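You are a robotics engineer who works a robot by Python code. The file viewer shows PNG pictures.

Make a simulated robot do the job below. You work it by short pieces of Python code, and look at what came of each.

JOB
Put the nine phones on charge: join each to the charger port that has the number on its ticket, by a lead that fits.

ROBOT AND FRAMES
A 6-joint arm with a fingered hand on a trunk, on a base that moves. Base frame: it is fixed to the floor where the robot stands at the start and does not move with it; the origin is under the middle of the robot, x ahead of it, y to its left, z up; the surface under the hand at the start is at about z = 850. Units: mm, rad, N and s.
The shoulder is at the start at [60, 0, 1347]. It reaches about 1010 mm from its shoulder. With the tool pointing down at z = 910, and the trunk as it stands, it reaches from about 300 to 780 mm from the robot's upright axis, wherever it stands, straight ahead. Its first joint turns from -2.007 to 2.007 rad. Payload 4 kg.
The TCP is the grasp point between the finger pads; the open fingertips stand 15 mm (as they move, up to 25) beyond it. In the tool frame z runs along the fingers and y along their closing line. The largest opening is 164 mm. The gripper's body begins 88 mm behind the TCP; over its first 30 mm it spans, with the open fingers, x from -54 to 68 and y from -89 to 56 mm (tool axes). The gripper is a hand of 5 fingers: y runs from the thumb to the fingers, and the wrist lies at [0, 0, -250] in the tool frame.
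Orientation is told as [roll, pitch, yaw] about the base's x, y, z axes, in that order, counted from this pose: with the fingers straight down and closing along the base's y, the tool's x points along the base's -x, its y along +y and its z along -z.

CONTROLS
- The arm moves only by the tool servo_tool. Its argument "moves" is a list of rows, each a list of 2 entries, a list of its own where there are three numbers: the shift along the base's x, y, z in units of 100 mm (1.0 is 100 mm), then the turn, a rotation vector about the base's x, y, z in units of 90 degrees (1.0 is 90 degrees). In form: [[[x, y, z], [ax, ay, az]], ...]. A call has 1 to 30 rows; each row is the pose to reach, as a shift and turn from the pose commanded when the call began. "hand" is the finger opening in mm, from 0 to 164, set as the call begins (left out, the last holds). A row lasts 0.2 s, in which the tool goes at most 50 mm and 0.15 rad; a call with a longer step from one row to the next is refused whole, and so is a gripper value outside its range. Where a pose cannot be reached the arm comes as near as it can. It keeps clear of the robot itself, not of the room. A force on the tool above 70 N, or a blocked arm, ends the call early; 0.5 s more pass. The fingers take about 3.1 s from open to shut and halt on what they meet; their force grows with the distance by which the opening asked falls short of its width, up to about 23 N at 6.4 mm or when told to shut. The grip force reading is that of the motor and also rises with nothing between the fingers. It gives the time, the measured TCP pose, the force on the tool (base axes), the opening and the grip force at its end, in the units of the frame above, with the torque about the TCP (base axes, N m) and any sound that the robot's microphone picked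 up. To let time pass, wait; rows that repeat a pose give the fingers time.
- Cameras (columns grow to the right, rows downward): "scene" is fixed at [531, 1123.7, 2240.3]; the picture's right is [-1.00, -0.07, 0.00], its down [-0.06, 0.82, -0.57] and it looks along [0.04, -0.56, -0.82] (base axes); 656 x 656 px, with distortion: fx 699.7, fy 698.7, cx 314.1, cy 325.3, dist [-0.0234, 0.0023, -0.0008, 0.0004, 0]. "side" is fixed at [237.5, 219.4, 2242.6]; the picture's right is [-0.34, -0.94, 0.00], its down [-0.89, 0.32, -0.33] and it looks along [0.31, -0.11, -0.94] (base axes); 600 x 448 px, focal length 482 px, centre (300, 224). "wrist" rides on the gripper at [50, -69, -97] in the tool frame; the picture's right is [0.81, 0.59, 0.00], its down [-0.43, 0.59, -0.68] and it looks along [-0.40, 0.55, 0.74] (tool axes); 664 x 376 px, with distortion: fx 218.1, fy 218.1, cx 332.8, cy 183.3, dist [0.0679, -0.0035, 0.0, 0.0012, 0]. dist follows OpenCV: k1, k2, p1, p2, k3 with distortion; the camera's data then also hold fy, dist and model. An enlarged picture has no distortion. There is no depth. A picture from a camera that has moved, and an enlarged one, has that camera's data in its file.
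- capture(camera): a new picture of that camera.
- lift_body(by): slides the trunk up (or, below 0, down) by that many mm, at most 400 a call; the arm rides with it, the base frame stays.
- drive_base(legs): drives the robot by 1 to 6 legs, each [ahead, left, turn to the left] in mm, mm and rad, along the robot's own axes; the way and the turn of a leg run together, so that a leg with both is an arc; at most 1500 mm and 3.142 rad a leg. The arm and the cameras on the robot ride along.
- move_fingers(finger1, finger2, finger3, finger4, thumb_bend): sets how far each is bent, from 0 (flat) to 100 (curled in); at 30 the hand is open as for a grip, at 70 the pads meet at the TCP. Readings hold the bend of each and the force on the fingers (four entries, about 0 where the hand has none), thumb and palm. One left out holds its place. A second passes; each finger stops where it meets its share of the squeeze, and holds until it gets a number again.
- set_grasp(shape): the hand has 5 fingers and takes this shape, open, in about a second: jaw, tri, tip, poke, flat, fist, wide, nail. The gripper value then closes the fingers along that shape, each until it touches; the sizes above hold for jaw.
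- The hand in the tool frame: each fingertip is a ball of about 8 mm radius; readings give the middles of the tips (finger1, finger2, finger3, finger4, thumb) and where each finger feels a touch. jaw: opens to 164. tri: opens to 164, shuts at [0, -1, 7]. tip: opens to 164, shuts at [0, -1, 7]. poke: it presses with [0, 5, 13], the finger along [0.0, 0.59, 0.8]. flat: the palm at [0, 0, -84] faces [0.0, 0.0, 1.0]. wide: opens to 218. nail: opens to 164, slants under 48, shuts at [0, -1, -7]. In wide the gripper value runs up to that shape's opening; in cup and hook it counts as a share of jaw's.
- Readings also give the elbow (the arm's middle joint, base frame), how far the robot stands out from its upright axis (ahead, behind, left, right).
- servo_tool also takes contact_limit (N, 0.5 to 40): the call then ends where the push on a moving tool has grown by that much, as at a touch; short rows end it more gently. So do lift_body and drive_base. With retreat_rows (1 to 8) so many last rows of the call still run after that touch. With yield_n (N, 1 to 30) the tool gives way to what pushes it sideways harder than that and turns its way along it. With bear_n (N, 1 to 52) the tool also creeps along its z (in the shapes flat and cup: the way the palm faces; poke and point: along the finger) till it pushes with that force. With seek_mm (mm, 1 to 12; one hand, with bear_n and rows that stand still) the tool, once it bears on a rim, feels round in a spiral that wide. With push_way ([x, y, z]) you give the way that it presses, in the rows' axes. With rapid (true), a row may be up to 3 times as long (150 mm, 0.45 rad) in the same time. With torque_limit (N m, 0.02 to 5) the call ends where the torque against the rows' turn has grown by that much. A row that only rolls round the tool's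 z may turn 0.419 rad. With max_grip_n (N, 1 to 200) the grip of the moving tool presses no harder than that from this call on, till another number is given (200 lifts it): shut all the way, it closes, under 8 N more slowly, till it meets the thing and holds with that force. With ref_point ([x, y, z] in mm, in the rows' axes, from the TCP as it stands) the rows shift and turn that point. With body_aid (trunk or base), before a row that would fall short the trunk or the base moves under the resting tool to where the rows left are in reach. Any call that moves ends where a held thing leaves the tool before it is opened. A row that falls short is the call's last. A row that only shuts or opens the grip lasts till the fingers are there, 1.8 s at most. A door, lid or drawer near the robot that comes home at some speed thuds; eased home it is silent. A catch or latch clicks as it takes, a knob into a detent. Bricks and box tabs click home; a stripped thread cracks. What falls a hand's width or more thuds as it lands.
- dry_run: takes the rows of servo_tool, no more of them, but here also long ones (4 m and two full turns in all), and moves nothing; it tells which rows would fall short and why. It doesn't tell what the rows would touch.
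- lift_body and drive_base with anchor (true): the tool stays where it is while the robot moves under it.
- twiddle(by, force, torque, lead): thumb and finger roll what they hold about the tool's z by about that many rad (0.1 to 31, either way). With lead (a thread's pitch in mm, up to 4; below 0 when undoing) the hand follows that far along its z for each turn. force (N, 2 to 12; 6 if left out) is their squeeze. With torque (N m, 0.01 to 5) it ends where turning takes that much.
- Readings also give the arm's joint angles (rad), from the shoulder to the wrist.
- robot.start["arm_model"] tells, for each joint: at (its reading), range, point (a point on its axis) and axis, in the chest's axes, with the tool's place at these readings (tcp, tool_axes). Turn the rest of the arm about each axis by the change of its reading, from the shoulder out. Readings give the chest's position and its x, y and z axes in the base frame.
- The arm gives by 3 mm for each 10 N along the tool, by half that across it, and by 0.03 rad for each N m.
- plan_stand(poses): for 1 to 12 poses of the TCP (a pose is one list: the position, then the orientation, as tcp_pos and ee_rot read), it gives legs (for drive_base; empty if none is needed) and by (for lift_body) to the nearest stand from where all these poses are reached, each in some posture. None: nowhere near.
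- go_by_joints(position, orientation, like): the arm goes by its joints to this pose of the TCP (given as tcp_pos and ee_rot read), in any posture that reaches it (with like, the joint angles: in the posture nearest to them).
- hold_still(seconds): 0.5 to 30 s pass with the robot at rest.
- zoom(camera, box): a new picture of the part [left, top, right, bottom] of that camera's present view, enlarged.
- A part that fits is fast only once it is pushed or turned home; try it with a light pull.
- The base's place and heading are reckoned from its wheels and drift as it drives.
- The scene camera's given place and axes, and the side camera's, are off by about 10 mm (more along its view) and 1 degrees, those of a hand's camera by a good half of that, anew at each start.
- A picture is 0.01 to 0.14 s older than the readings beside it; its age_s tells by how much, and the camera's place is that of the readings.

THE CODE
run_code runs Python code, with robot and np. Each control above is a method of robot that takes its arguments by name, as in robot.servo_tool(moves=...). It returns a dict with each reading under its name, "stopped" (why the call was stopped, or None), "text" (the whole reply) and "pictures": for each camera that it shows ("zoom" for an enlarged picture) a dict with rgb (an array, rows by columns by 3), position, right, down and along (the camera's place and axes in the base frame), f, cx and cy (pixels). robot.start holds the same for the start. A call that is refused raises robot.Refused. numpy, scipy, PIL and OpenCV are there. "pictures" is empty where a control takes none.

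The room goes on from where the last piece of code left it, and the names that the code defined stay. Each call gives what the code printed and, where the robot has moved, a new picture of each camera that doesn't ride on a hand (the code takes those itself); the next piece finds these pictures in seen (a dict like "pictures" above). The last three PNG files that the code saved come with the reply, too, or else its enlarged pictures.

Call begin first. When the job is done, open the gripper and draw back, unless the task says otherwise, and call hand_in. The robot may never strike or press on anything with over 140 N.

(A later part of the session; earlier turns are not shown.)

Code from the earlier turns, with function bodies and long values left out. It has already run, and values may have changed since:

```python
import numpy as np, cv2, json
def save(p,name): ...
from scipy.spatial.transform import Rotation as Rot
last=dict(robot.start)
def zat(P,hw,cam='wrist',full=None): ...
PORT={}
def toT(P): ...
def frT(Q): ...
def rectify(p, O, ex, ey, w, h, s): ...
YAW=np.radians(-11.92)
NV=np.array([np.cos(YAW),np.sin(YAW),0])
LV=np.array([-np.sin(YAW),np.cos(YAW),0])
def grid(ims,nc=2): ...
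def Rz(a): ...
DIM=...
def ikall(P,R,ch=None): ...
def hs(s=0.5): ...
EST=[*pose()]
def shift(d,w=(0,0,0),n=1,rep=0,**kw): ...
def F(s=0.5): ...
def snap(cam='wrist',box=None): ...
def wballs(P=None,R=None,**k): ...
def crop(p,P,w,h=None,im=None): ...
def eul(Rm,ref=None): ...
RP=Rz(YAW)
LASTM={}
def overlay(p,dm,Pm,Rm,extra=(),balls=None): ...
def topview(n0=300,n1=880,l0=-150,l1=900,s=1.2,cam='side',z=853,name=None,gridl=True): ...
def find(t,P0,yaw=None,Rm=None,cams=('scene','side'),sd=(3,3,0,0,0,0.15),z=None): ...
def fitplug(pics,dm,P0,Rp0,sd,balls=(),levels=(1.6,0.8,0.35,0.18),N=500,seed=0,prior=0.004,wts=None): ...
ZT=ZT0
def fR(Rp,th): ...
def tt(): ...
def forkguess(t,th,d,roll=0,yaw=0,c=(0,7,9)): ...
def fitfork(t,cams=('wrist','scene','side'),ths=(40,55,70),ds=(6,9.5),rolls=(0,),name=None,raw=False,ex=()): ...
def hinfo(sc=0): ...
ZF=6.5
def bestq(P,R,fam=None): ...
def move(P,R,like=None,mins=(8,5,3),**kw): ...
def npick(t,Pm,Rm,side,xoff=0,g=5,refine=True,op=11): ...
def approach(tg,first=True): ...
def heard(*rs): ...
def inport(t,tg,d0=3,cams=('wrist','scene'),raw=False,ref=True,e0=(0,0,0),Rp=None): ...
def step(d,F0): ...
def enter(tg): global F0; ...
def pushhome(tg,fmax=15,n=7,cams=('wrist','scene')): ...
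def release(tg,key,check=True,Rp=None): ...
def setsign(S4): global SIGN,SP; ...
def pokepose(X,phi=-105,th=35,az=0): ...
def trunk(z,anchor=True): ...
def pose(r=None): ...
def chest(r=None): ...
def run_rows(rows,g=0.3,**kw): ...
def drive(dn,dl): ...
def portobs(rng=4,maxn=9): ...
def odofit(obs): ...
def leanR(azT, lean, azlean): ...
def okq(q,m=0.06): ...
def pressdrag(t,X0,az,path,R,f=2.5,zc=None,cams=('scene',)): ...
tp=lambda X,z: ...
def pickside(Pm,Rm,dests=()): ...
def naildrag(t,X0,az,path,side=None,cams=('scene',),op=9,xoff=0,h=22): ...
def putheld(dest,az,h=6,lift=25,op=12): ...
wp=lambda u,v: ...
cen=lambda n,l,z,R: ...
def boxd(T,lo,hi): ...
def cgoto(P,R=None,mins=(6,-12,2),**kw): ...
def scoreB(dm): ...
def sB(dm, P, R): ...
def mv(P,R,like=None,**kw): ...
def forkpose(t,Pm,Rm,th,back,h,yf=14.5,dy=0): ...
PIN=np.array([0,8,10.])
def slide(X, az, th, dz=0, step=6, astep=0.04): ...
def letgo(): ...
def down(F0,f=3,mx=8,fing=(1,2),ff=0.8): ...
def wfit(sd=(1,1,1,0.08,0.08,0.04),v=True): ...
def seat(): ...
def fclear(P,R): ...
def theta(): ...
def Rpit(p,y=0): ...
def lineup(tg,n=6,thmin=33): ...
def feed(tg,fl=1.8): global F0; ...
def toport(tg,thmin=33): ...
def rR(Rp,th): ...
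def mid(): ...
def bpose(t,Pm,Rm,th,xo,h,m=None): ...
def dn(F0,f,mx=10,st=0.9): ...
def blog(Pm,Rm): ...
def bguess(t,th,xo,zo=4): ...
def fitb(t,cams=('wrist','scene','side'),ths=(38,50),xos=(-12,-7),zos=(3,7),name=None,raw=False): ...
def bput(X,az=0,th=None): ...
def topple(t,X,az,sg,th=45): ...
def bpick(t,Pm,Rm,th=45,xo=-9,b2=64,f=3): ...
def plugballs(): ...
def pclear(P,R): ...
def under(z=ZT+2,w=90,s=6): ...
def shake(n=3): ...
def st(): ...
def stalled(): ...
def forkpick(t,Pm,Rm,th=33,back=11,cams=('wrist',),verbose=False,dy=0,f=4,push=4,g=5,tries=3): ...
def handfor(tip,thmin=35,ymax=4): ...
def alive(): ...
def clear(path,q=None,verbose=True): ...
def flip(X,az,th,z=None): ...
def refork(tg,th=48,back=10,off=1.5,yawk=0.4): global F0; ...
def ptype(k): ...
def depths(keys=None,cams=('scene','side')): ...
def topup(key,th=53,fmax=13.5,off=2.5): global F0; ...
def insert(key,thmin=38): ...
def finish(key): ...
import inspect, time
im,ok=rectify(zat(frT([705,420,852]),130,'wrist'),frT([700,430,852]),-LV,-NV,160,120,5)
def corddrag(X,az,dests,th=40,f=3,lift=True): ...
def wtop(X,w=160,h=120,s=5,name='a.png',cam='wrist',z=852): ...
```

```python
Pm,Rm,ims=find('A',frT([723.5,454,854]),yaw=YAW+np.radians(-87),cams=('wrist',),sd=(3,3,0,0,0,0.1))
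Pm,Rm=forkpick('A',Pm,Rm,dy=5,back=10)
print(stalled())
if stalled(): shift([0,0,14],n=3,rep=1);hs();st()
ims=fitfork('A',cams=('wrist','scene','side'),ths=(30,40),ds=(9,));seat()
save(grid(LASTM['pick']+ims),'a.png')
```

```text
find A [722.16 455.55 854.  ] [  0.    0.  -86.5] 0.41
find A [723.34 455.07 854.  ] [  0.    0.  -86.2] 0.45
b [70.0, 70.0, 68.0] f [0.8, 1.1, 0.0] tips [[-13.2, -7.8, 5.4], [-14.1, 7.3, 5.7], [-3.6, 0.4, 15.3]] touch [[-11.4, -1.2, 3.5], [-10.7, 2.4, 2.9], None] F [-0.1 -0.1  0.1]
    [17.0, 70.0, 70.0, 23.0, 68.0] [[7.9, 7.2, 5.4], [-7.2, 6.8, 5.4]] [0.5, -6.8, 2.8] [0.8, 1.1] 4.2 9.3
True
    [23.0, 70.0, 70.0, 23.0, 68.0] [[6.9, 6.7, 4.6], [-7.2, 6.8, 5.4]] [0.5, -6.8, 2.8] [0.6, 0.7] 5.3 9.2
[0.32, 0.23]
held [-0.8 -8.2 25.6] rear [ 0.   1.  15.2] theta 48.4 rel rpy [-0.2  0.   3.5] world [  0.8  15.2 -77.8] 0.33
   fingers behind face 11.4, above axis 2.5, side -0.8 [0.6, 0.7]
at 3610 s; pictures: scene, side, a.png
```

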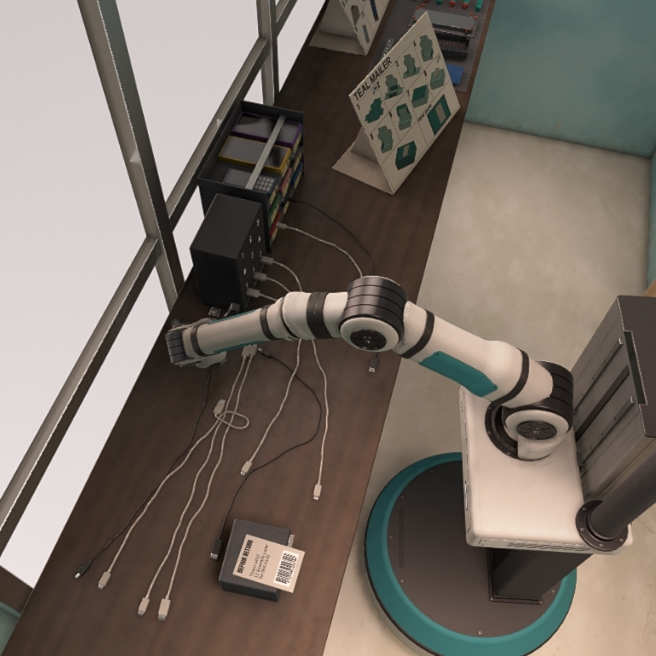

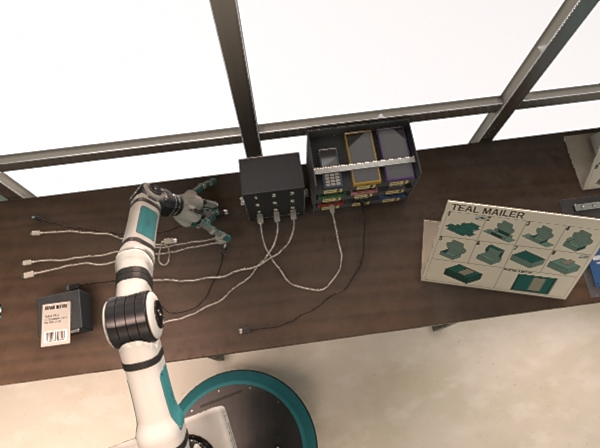

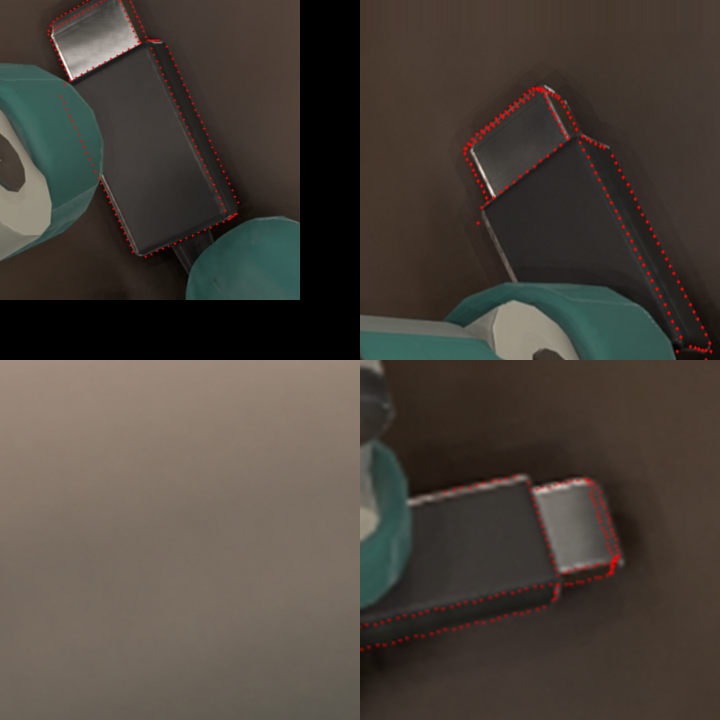

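```python
slide((715,468),-80,40,dz=14);st()
slide((600,440),-72,42);st()
slide((520,330),-58,42);st()
c=EST[0]+EST[1]@PIN
for az in(-58,-45,-35,-25,-15,0):
    R=fR(RP@Rz(np.radians(az)),42);P=frT([510,280,c[2]])-R@PIN;print(az,[q.round(2) for q in ikall(P,R)])
R=fR(RP,44);print([q.round(2) for q in ikall(PORT[6]-40*NV-R@PIN,R)])
ims=fitfork('A',cams=('wrist','scene','side'),ths=(40,50),ds=(9,));seat()
save(grid(ims),'a.png')
```

```text
slide [715.2 467.7 883.6] [0.0, 0.7, 0.6, 0.0, 0.0]
    [23.0, 70.0, 70.0, 23.0, 68.0] [[6.9, 6.7, 4.6], [-7.2, 6.8, 5.4]] [0.5, -6.8, 2.8] [0.7, 0.6] 3.9 9.2
slide [599.9 439.6 883.4] [0.0, 0.8, 0.5, 0.0, 0.1]
    [23.0, 70.0, 70.0, 23.0, 68.0] [[6.9, 6.7, 4.6], [-7.2, 6.8, 5.4]] [0.5, -6.8, 2.8] [0.8, 0.5] 4.8 9.2
slide [520.4 329.6 883.3] [0.1, 0.4, 0.6, 0.1, 0.0]
    [23.0, 70.0, 70.0, 23.0, 68.0] [[6.9, 6.7, 4.6], [-7.0, 6.5, 5.1]] [0.5, -6.8, 2.8] [0.4, 0.6] 5.8 8.9
-58 [array([ 0.54,  0.44,  0.  ,  2.26, -1.9 ,  0.47, -0.65]), array([ 0.54,  0.44,  0.  ,  2.26,  1.24, -0.47,  2.49])]
-45 [array([ 0.63,  0.41,  0.  ,  2.32, -2.4 ,  0.37, -0.42]), array([ 0.63,  0.41,  0.  ,  2.32,  0.74, -0.37,  2.72])]
-35 [array([ 0.7 ,  0.4 ,  0.  ,  2.34,  0.26, -0.33,  2.99])]
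-25 [array([ 0.78,  0.4 ,  0.  ,  2.34, -0.26, -0.33, -2.99])]
-15 [array([ 0.86,  0.41,  0.  ,  2.32, -0.74, -0.37, -2.72]), array([0.86, 0.41, 0.  , 2.32, 2.4 , 0.37, 0.42])]
0 [array([ 0.96,  0.45,  0.  ,  2.24, -1.3 , -0.48, -2.47]), array([0.96, 0.45, 0.  , 2.24, 1.84, 0.48, 0.68])]
[array([ 0.86,  0.57,  0.  ,  1.77, -1.87, -0.45, -1.73]), array([0.86, 0.57, 0.  , 1.77, 1.27, 0.45, 1.41])]
[0.38, 0.37]
held [-0.2 -8.8 26. ] rear [ 1.5 -1.2 14.4] theta 57.0 rel rpy [16.5  0.   6.9] world [ 18.5  14.7 -50.9] 0.33
   fingers behind face 12.0, above axis -2.2, side -2.5 [0.4, 0.6]
at 3623 s; pictures: scene, side, a.png
```

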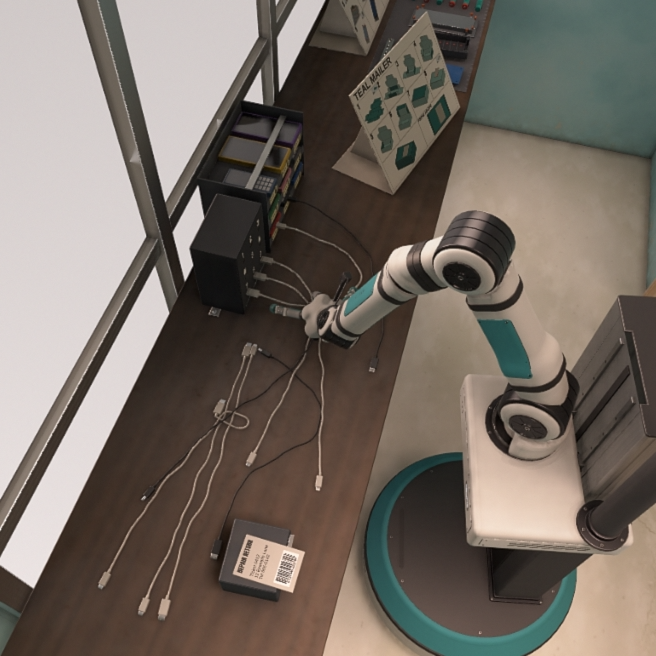

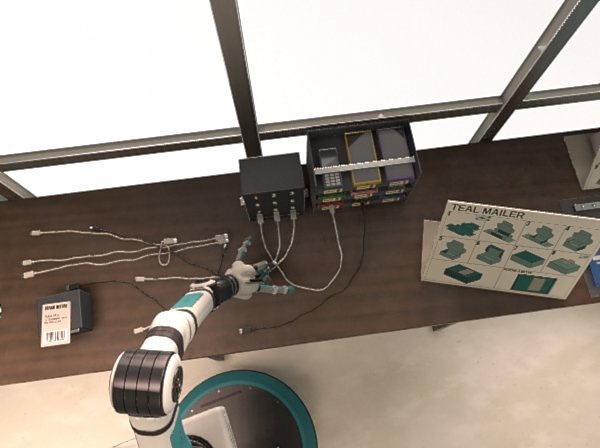

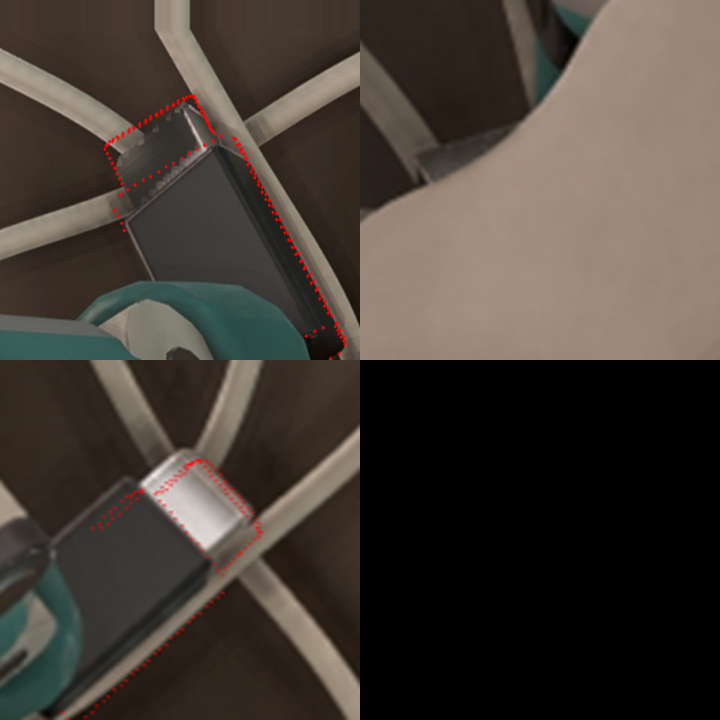

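```python
slide((500,352),-58,42,dz=8);st()
slide((480,350),-58,42,dz=25);st()
ims=fitfork('A',cams=('wrist','scene','side'),ths=(45,57),ds=(9,));seat()
save(grid(ims),'a.png');topview(330,800,50,850,s=1.4,name='b.png');topview(330,800,50,850,s=1.4,name='c.png',cam='scene');
```

```text
slide [500.  352.2 891.7] [0.0, 0.6, 0.1, 0.1, 0.0]
    [23.0, 70.0, 70.0, 23.0, 68.0] [[6.9, 6.7, 4.6], [-7.0, 6.5, 5.1]] [0.5, -6.8, 2.8] [0.6, 0.1] 5.3 8.9
slide [479.9 349.9 916.4] [0.0, 0.6, 0.0, 0.0, 0.1]
    [23.0, 70.0, 70.0, 23.0, 68.0] [[6.9, 6.7, 4.6], [-7.0, 6.5, 5.1]] [0.5, -6.8, 2.8] [0.6, 0.0] 4.8 8.9
[0.31, 0.3]
held [-0.4 -7.2 27. ] rear [-0.5 -0.1 14.9] theta 59.7 rel rpy [15.2 -0.  -0.3] world [ 14.9  17.7 -58.4] 0.29
   fingers behind face 12.1, above axis -0.6, side 0.7 [0.6, 0.0]
at 3627 s; pictures: scene, side, a.png, b.png, c.png
```

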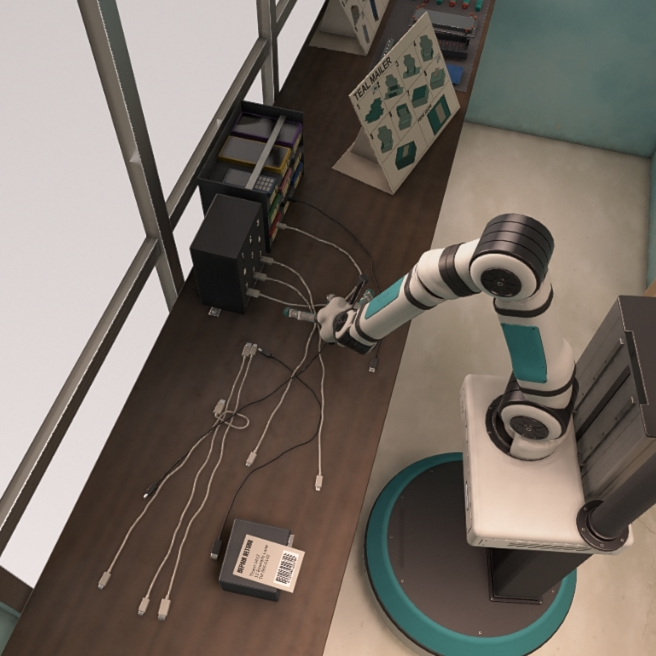

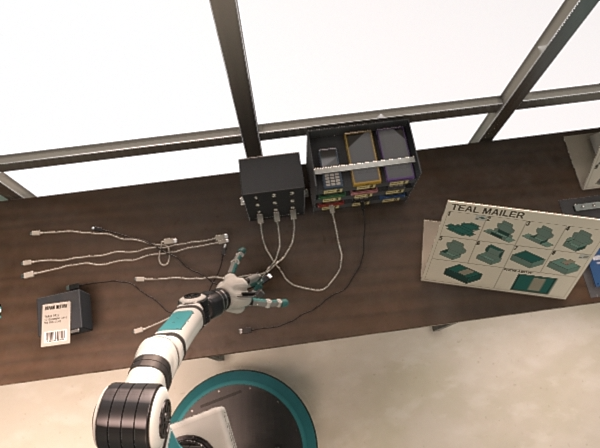

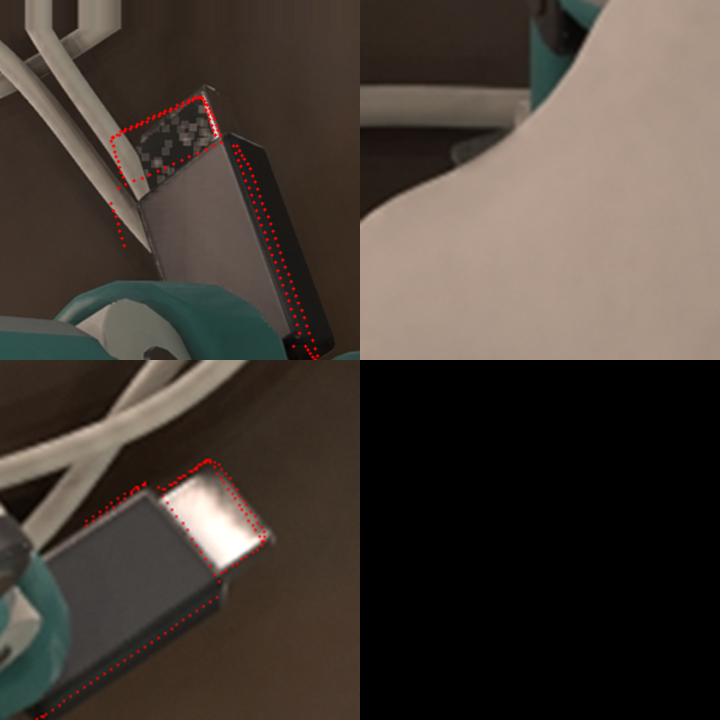

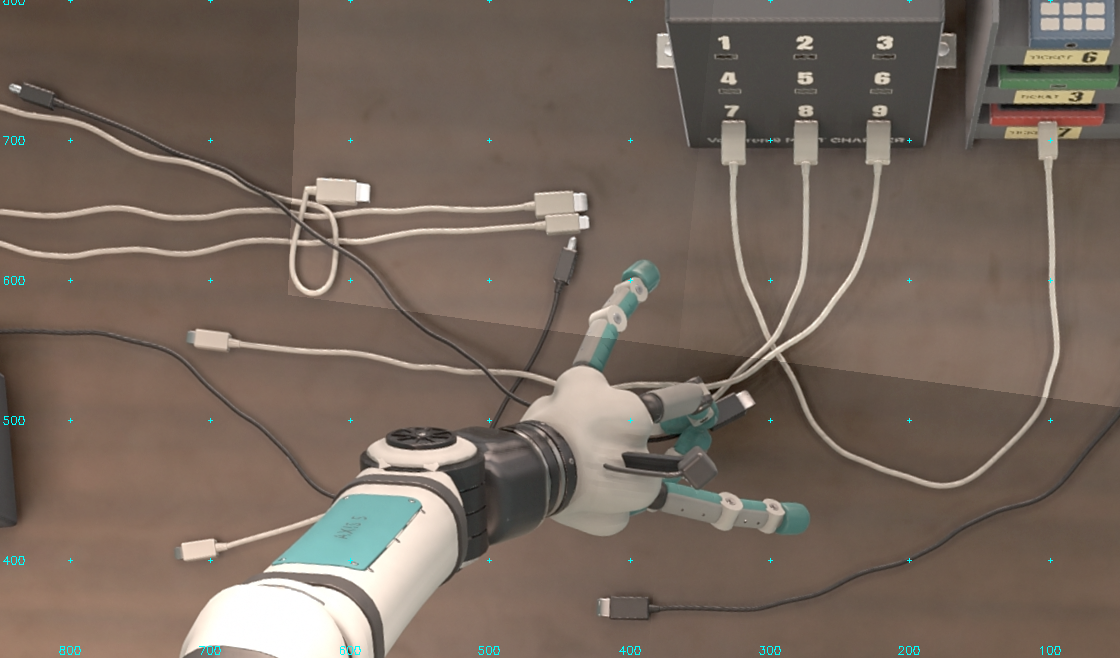

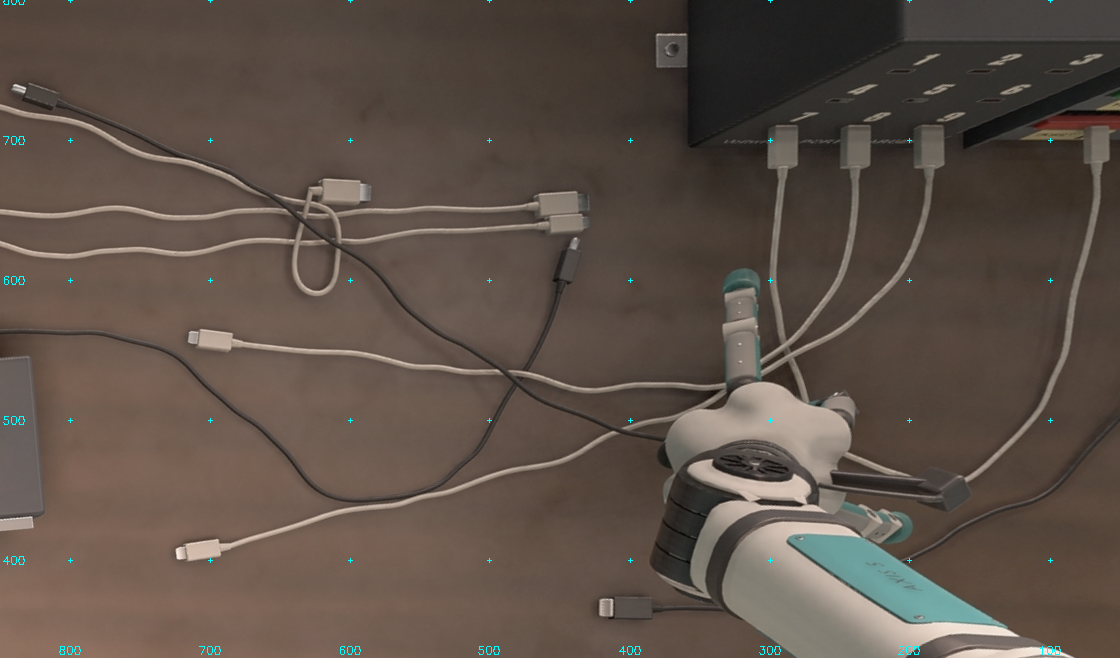

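```python
slide((450,325),-62,38,dz=-42);st()
c=EST[0]+EST[1]@PIN
for az in(-62,-55,-45,-35,-25,-15,0,10):
    R=fR(RP@Rz(np.radians(az)),38);P=frT([440,310,c[2]])-R@PIN;print(az,[q.round(2) for q in ikall(P,R)])
print(np.round(last['joint angles'],2))
save(wtop((460,310),name=None),'a.png')
```

```text
slide [450.2 325.1 874.3] [0.0, 0.7, 0.0, 0.1, 0.0]
    [23.0, 70.0, 70.0, 23.0, 68.0] [[6.9, 6.7, 4.6], [-7.0, 6.5, 5.1]] [0.5, -6.8, 2.8] [0.7, 0.0] 5.1 8.9
-62 [array([ 0.53,  0.35,  0.  ,  2.43, -1.86,  0.47, -0.59]), array([ 0.53,  0.35,  0.  ,  2.43,  1.28, -0.47,  2.55])]
-55 [array([ 0.57,  0.33,  0.  ,  2.47, -2.1 ,  0.42, -0.5 ]), array([ 0.57,  0.33,  0.  ,  2.47,  1.04, -0.42,  2.64])]
-45 [array([ 0.65,  0.31,  0.  ,  2.5 , -2.5 ,  0.37, -0.32]), array([ 0.65,  0.31,  0.  ,  2.5 ,  0.65, -0.37,  2.82])]
-35 []
-25 [array([ 0.82,  0.3 ,  0.  ,  2.52, -0.29, -0.35, -2.99]), array([0.82, 0.3 , 0.  , 2.52, 2.85, 0.35, 0.15])]
-15 [array([ 0.9 ,  0.31,  0.  ,  2.5 , -0.74, -0.38, -2.78]), array([0.9 , 0.31, 0.  , 2.5 , 2.4 , 0.38, 0.37])]
0 [array([ 1.  ,  0.35,  0.  ,  2.43, -1.28, -0.47, -2.55]), array([1.  , 0.35, 0.  , 2.43, 1.86, 0.47, 0.59])]
10 [array([ 1.05,  0.38,  0.  ,  2.37, -1.56, -0.55, -2.47]), array([1.05, 0.38, 0.  , 2.37, 1.58, 0.55, 0.67])]
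[ 0.48  0.35  0.    2.42 -1.81  0.48 -0.6 ]
at 3630 s; pictures: scene, side, a.png
```

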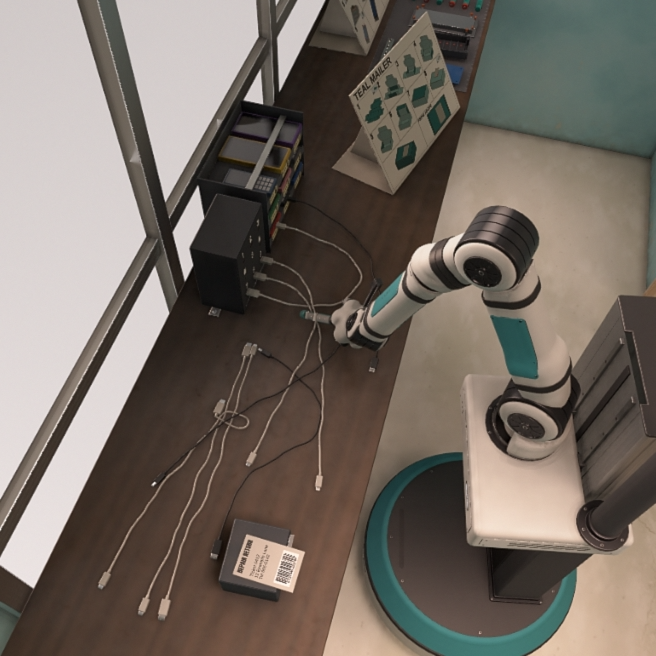

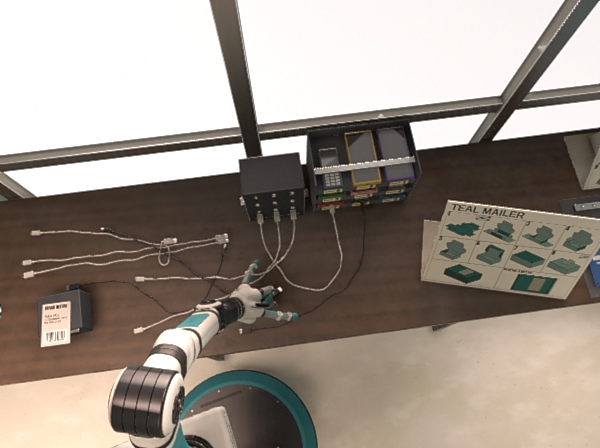

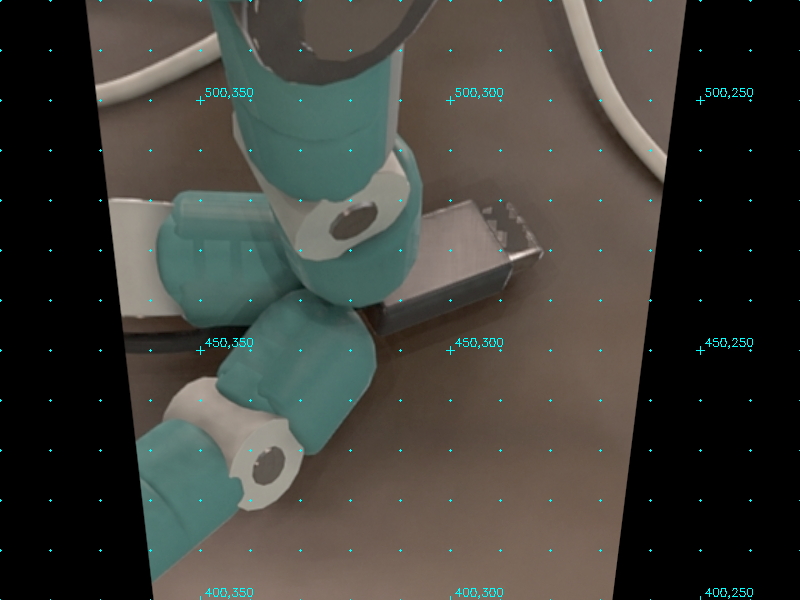

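```python
slide((420,325),-58,38,dz=-2)
flip((412,315),-15,38)
slide((440,312),0,36,dz=-4);st()
ims=fitfork('A',cams=('wrist','side'),ths=(45,57),ds=(9,),rolls=(0,20));seat()
save(grid(ims),'a.png');wtop((460,310),name='b.png');
```

```text
slide [419.7 325.3 872. ] [0.1, 0.7, 0.0, 0.0, 0.0]
[ 0.53  0.3   0.    2.52 -2.02  0.46 -0.48] [ 0.95  0.28  0.    2.57 -0.74 -0.42 -2.82]
26 n 367.0 412.0 l 315.0 362.0 z 843.0 885.0
clear [342. -23. 140.] [ 0.95  0.28  0.    2.57 -0.74 -0.42 -2.82]
Traceback (most recent call last):
  File "code251", line 2, in <module>
    flip((412,315),-15,38)
    ~~~~^^^^^^^^^^^^^^^^^^
  File "code231", line 6, in flip
    r=mv(P,R,like=q,dqmax=0.05,mins=(8,0,3));hs();st();return r
  File "code180", line 4, in mv
    r=move(P,R,like=q,**kw)
  File "code120", line 10, in move
    if any(a<b for a,b in zip(m,mins)): print('clear',np.round(m),np.round(q,2));raise RuntimeError('too close')
                                                                                 ^^^^^^^^^^^^^^^^^^^^^^^^^^^^^^^
RuntimeError: too close
at 3632 s; pictures: scene, side
```

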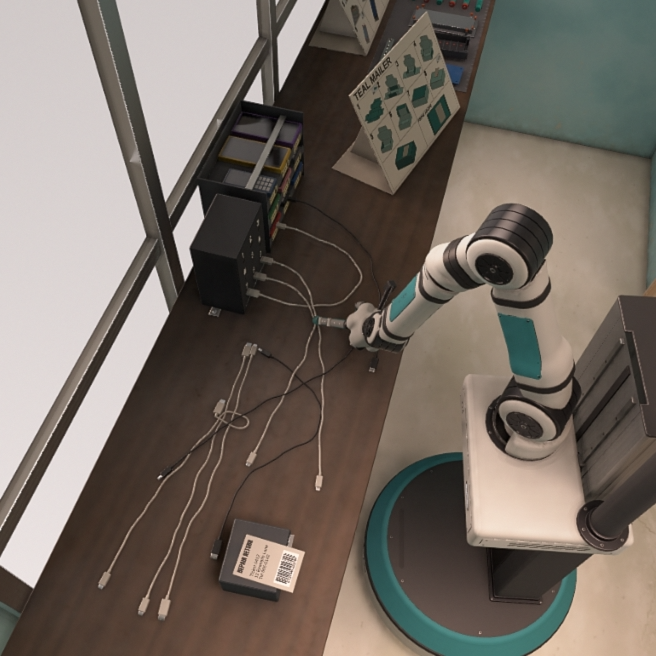

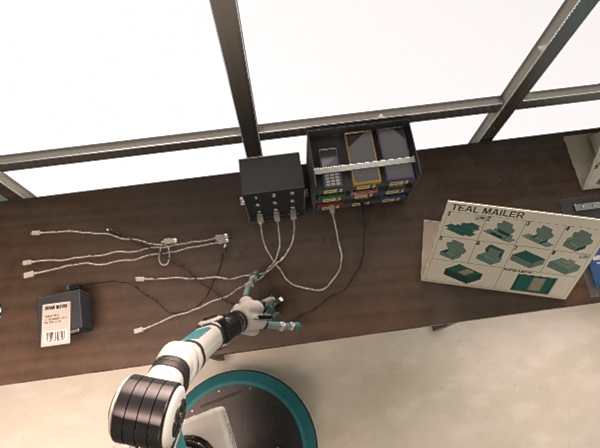

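```python
slide((412,340),-70,38,dz=-2)
slide((426,302),-70,35,dz=-3);st()
Pm,Rm,ims=letgo()
save(grid(ims),'a.png');wtop((430,300),name='b.png');topview(330,800,50,850,s=1.4,name='c.png',cam='scene');
```

```text
slide [412.2 340.1 869.8] [0.1, 0.6, 0.0, 0.0, 0.1]
slide [425.6 302.3 867.1] [0.0, 0.7, 0.1, 0.0, 0.1]
    [23.0, 70.0, 70.0, 23.0, 68.0] [[6.9, 6.7, 4.6], [-7.0, 6.5, 5.1]] [0.5, -6.8, 2.8] [0.7, 0.1] 5.0 8.9
find A [426.56 285.6  854.  ] [  0.    0.  -71.9] 0.12
at 3648 s; pictures: scene, side, a.png, b.png, c.png
```

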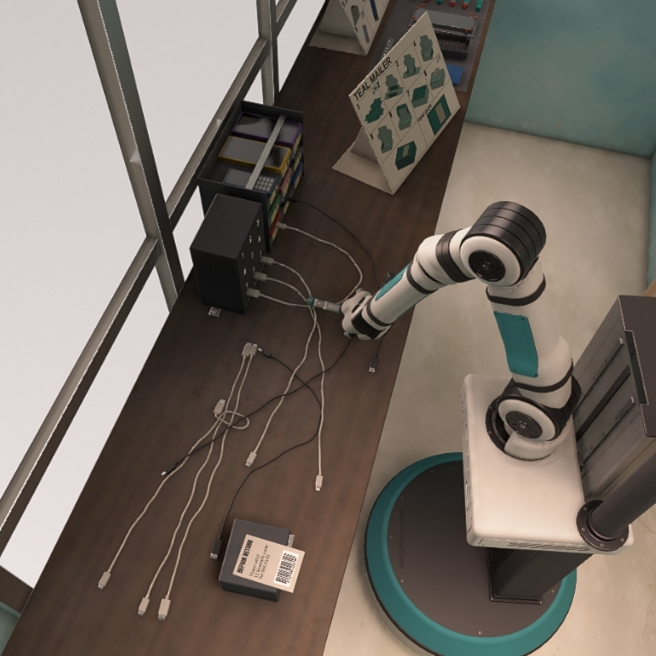

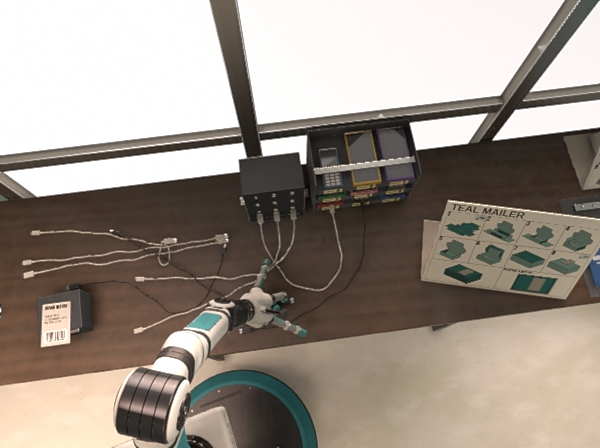

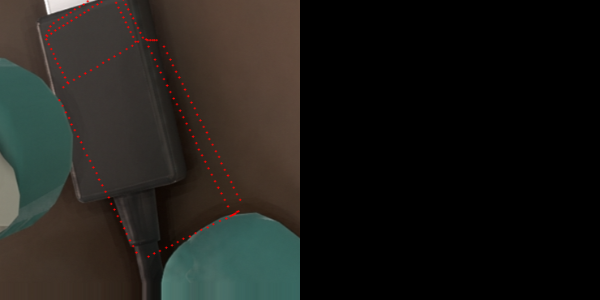

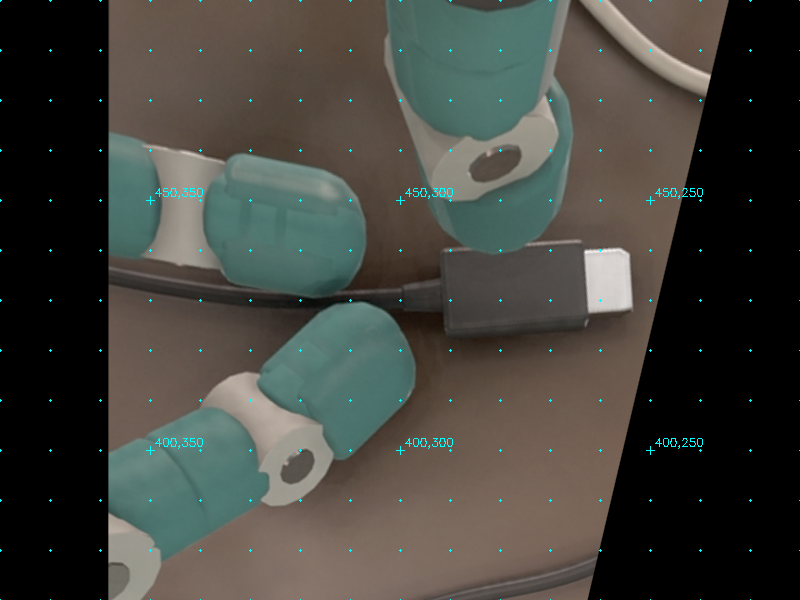

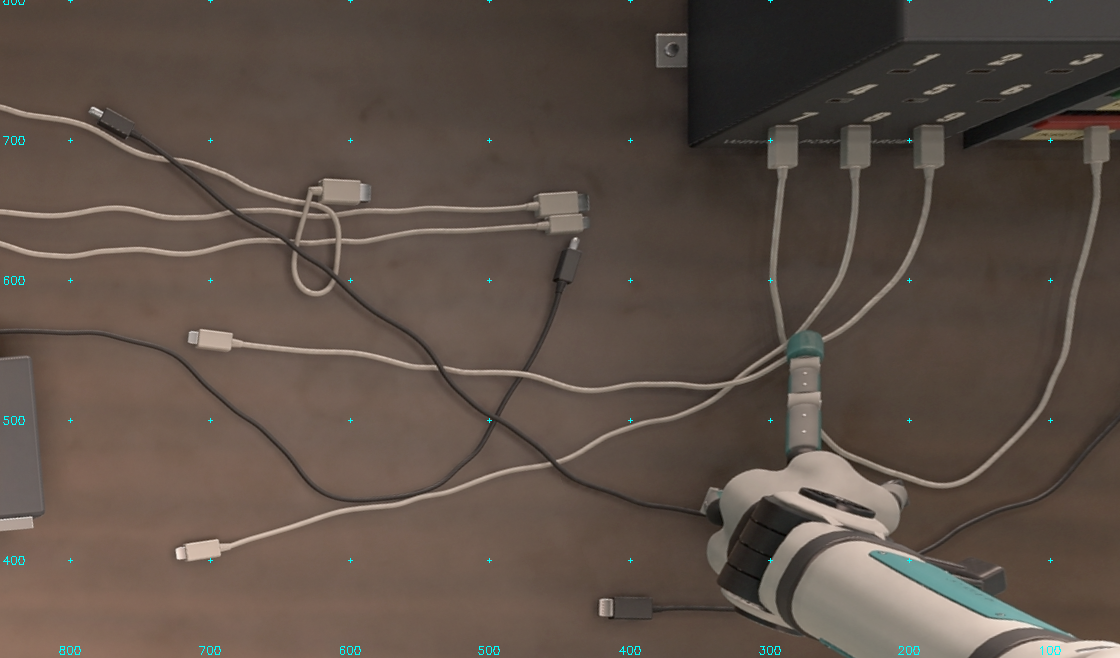

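```python
Pm,Rm,ims=find('A',frT([432.5,277,854]),yaw=YAW+np.radians(-87),cams=('wrist',),sd=(2,2,0,0,0,0.06))
Pm,Rm=forkpick('A',Pm,Rm,back=10)
print(stalled())
if stalled():
    shift([0,0,14],n=3,rep=1);hs();st()
    ims=fitfork('A',cams=('wrist','scene','side'),ths=(35,45),ds=(9,));seat()
save(grid(LASTM['pick']+ims),'a.png')
```

```text
find A [431.13 277.34 854.  ] [  0.    0.  -86.4] 0.37
find A [431.52 277.6  854.  ] [  0.    0.  -86.3] 0.42
b [69.0, 69.0, 69.0] f [3.4, 3.1, 0.1] tips [[-13.9, -7.5, 3.5], [-14.8, 6.7, 3.6], [1.8, 1.0, 13.3]] touch [[-10.7, -3.4, -3.1], [-10.9, 1.9, -3.7], None] F [-0.4  0.5  4.6]
    [0.0, 69.0, 69.0, 0.0, 69.0] [[7.4, 7.6, 7.1], [-6.8, 8.3, 6.6]] [-1.2, -10.9, 7.4] [3.4, 3.1] 0.0 4.9
find A [430.28 280.81 854.  ] [  0.    0.  -90.1] 0.23
b [70.0, 70.0, 68.0] f [1.2, 0.3, 0.0] tips [[-13.4, -6.8, 5.6], [-13.8, 6.7, 6.1], [-2.9, 0.3, 13.2]] touch [[-10.8, -0.8, -0.8], None, None] F [-0.9  0.2  0.7]
    [19.0, 70.0, 70.0, 19.0, 68.0] [[7.5, 6.4, 5.2], [-6.0, 6.4, 4.5]] [0.5, -6.6, 4.2] [1.2, 0.3] 4.7 9.5
True
    [23.0, 70.0, 70.0, 23.0, 68.0] [[7.5, 6.4, 5.2], [-6.0, 6.4, 4.5]] [0.5, -6.6, 4.2] [0.2, 0.1] 4.7 9.5
[0.46, 0.45]
held [ -0.3 -11.7  24.3] rear [-0.4 -0.8 15.6] theta 38.7 rel rpy [-10.6  -0.   -0.2] world [-10.8   7.3 -90.2] 0.44
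   fingers behind face 12.3, above axis 3.6, side 1.9 [0.2, 0.1]
at 3690 s; pictures: scene, side, a.png
```

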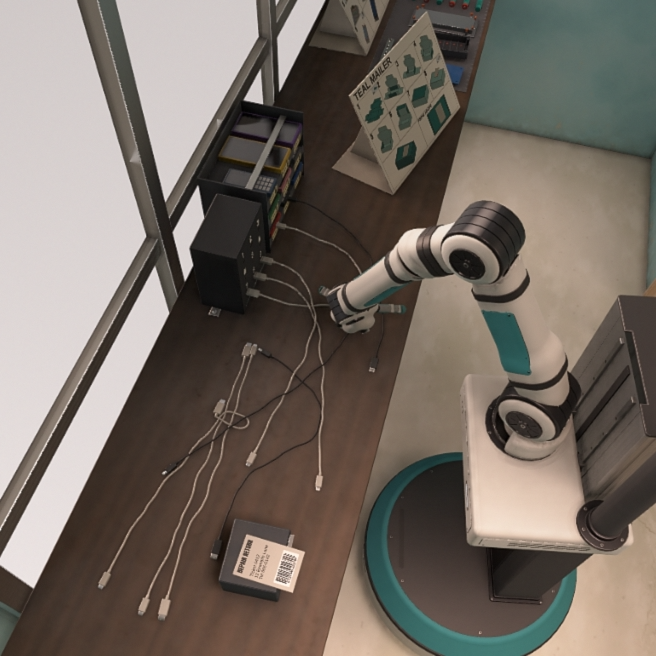

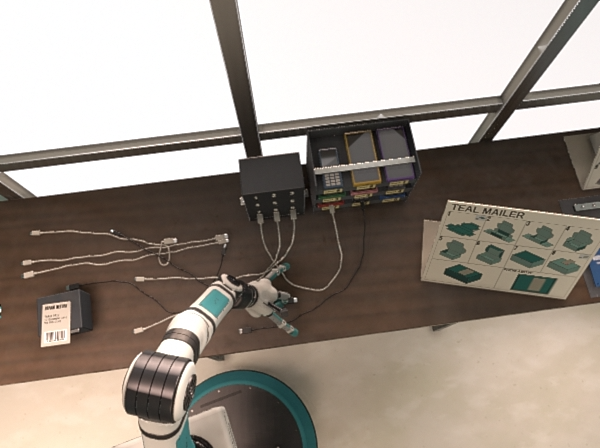

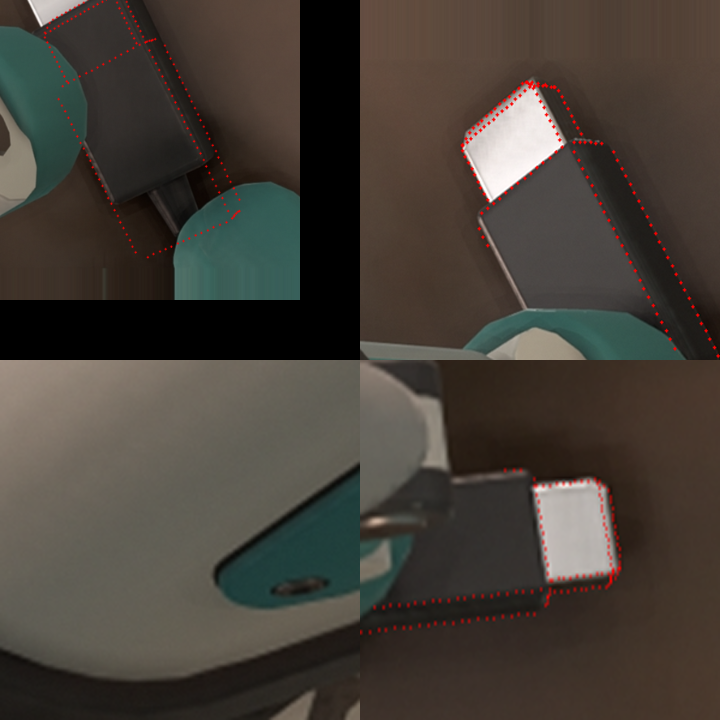

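```python
def find(t,P0,yaw=None,Rm=None,cams=('scene','side'),sd=(3,3,0,0,0,0.15),z=None,good=0.36):
    P0=np.array(P0,float);P0[2]=z or ZT+DIM[t]['H']/2;Rm=Rz(yaw) if Rm is None else Rm
    pics=[zat(P0+Rm[:,0]*3,45 if c!='wrist' else 64,c) for c in cams];bl=wballs()[:-2];res=[]
    for dx,dy,da in [(0,0,0),(8,0,0),(-8,0,0),(4,4,0.2),(4,-4,-0.2),(8,4,-0.2),(8,-4,0.2),(0,0,0.3),(0,0,-0.3)]:
        P2,R2,sc,mu=fitplug(pics,DIM[t],P0+Rm@[dx,dy,0],Rm@Rz(da),sd,balls=bl);res.append((sc,P2,R2))
        if max(r[0] for r in res)>good and len(res)>=2: break
    sc,P2,R2=max(res,key=lambda r:r[0])
    ims=[cv2.resize(crop(p,P2,w,im=overlay(p,DIM[t],P2,R2)),(300,300)) for p,w in zip(pics,[200 if c!='wrist' else 370 for c in cams])]
    print('find',t,toT(P2),eul(R2).round(1),round(sc,2),len(res));return P2,R2,ims
t0=time.time()
shift([0,0,-10],n=2,rep=1)
Pm,Rm,ims=letgo();print(time.time()-t0)
Pm,Rm=forkpick('A',Pm,Rm,back=10)
print(stalled())
if stalled():
    shift([0,0,14],n=3,rep=1);hs();st()
    ims+=fitfork('A',cams=('wrist','side'),ths=(35,45),ds=(9,));seat()
save(grid(LASTM['pick']+ims),'a.png')
```

```text
find A [431.06 268.48 854.  ] [  0.    0.  -91.6] 0.47 2
21.162334442138672
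find A [430.35 269.37 854.  ] [  0.    0.  -91.4] 0.42 2
b [70.0, 70.0, 68.0] f [1.3, 1.4, 0.1] tips [[-14.4, -7.8, 6.0], [-13.2, 6.9, 5.1], [-3.7, -0.8, 15.8]] touch [[-12.7, -1.7, 2.7], [-12.4, 1.3, 2.9], None] F [-0.1  0.3  0.4]
    [23.0, 70.0, 70.0, 21.0, 68.0] [[7.5, 7.1, 4.9], [-7.2, 6.6, 6.4]] [0.4, -7.2, 2.5] [1.3, 1.4] 5.0 8.9
True
    [24.0, 70.0, 70.0, 24.0, 68.0] [[7.5, 7.1, 4.9], [-6.6, 7.8, 5.5]] [0.4, -7.2, 2.5] [1.9, 1.2] 5.0 8.8
[0.38, 0.33]
held [  1.3 -11.4  18.9] rear [ 0.5 -0.3 10.5] theta 37.3 rel rpy [18.9 -0.  -3. ] world [ 18.8   4.4 -94.6] 0.38
   fingers behind face 9.3, above axis -0.3, side 0.5 [1.9, 1.2]
at 3721 s; pictures: scene, side, a.png
```

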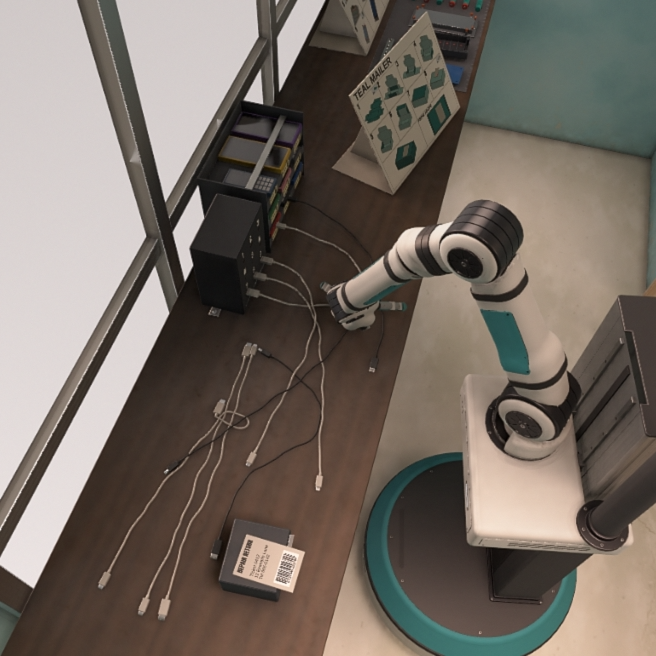

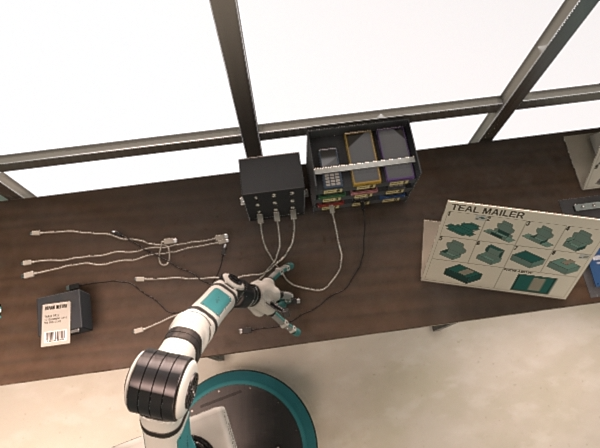

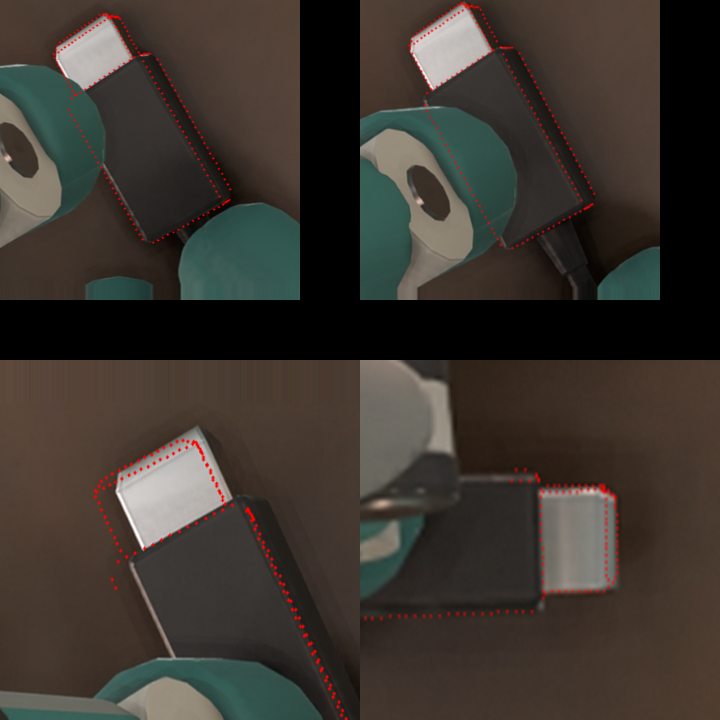

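```python
slide((425,290),-80,40,dz=42);st()
slide((425,285),-60,40);st()
flip((430,270),-15,40)
slide((470,250),0,44,dz=45);st()
ims=fitfork('A',cams=('wrist','scene','side'),ths=(36,46,56),ds=(9,),rolls=(0,));seat()
save(grid(ims),'a.png')
```

```text
slide [425.4 289.5 911.1] [0.0, 1.7, 1.3, 0.0, 0.0]
    [24.0, 70.0, 70.0, 24.0, 68.0] [[7.5, 7.1, 4.9], [-6.6, 7.8, 5.5]] [0.4, -7.2, 2.5] [1.7, 1.3] 4.4 8.8
slide [424.8 285.2 911.1] [0.0, 1.5, 1.1, 0.0, 0.0]
    [24.0, 70.0, 70.0, 24.0, 68.0] [[7.5, 7.1, 4.9], [-6.6, 7.8, 5.5]] [0.4, -7.2, 2.5] [1.5, 1.1] 5.3 9.0
[ 0.61  0.22  0.    2.48 -1.89  0.43 -0.69] [ 1.02  0.23  0.    2.47 -1.08 -0.38 -2.52]
21 n 398.0 430.0 l 270.0 301.0 z 889.0 924.0
    [24.0, 70.0, 70.0, 24.0, 68.0] [[7.5, 7.1, 4.9], [-6.6, 7.8, 5.5]] [0.4, -7.2, 2.5] [1.8, 1.2] 5.0 9.0
slide [470.1 250.4 955.4] [0.1, 1.8, 1.3, 0.0, 0.0]
    [24.0, 70.0, 70.0, 24.0, 68.0] [[7.5, 7.1, 4.9], [-6.6, 7.8, 5.5]] [0.4, -7.2, 2.5] [1.8, 1.3] 5.0 9.0
[0.36, 0.35, 0.13]
held [ 4.5 -9.3 24.1] rear [ 0.9  2.3 17.1] theta 31.3 rel rpy [  0.5  -0.  -14.9] world [  4.1 -12.2 -15.3] 0.38
   fingers behind face 10.3, above axis 7.5, side 2.2 [1.8, 1.3]
at 3739 s; pictures: scene, side, a.png
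```

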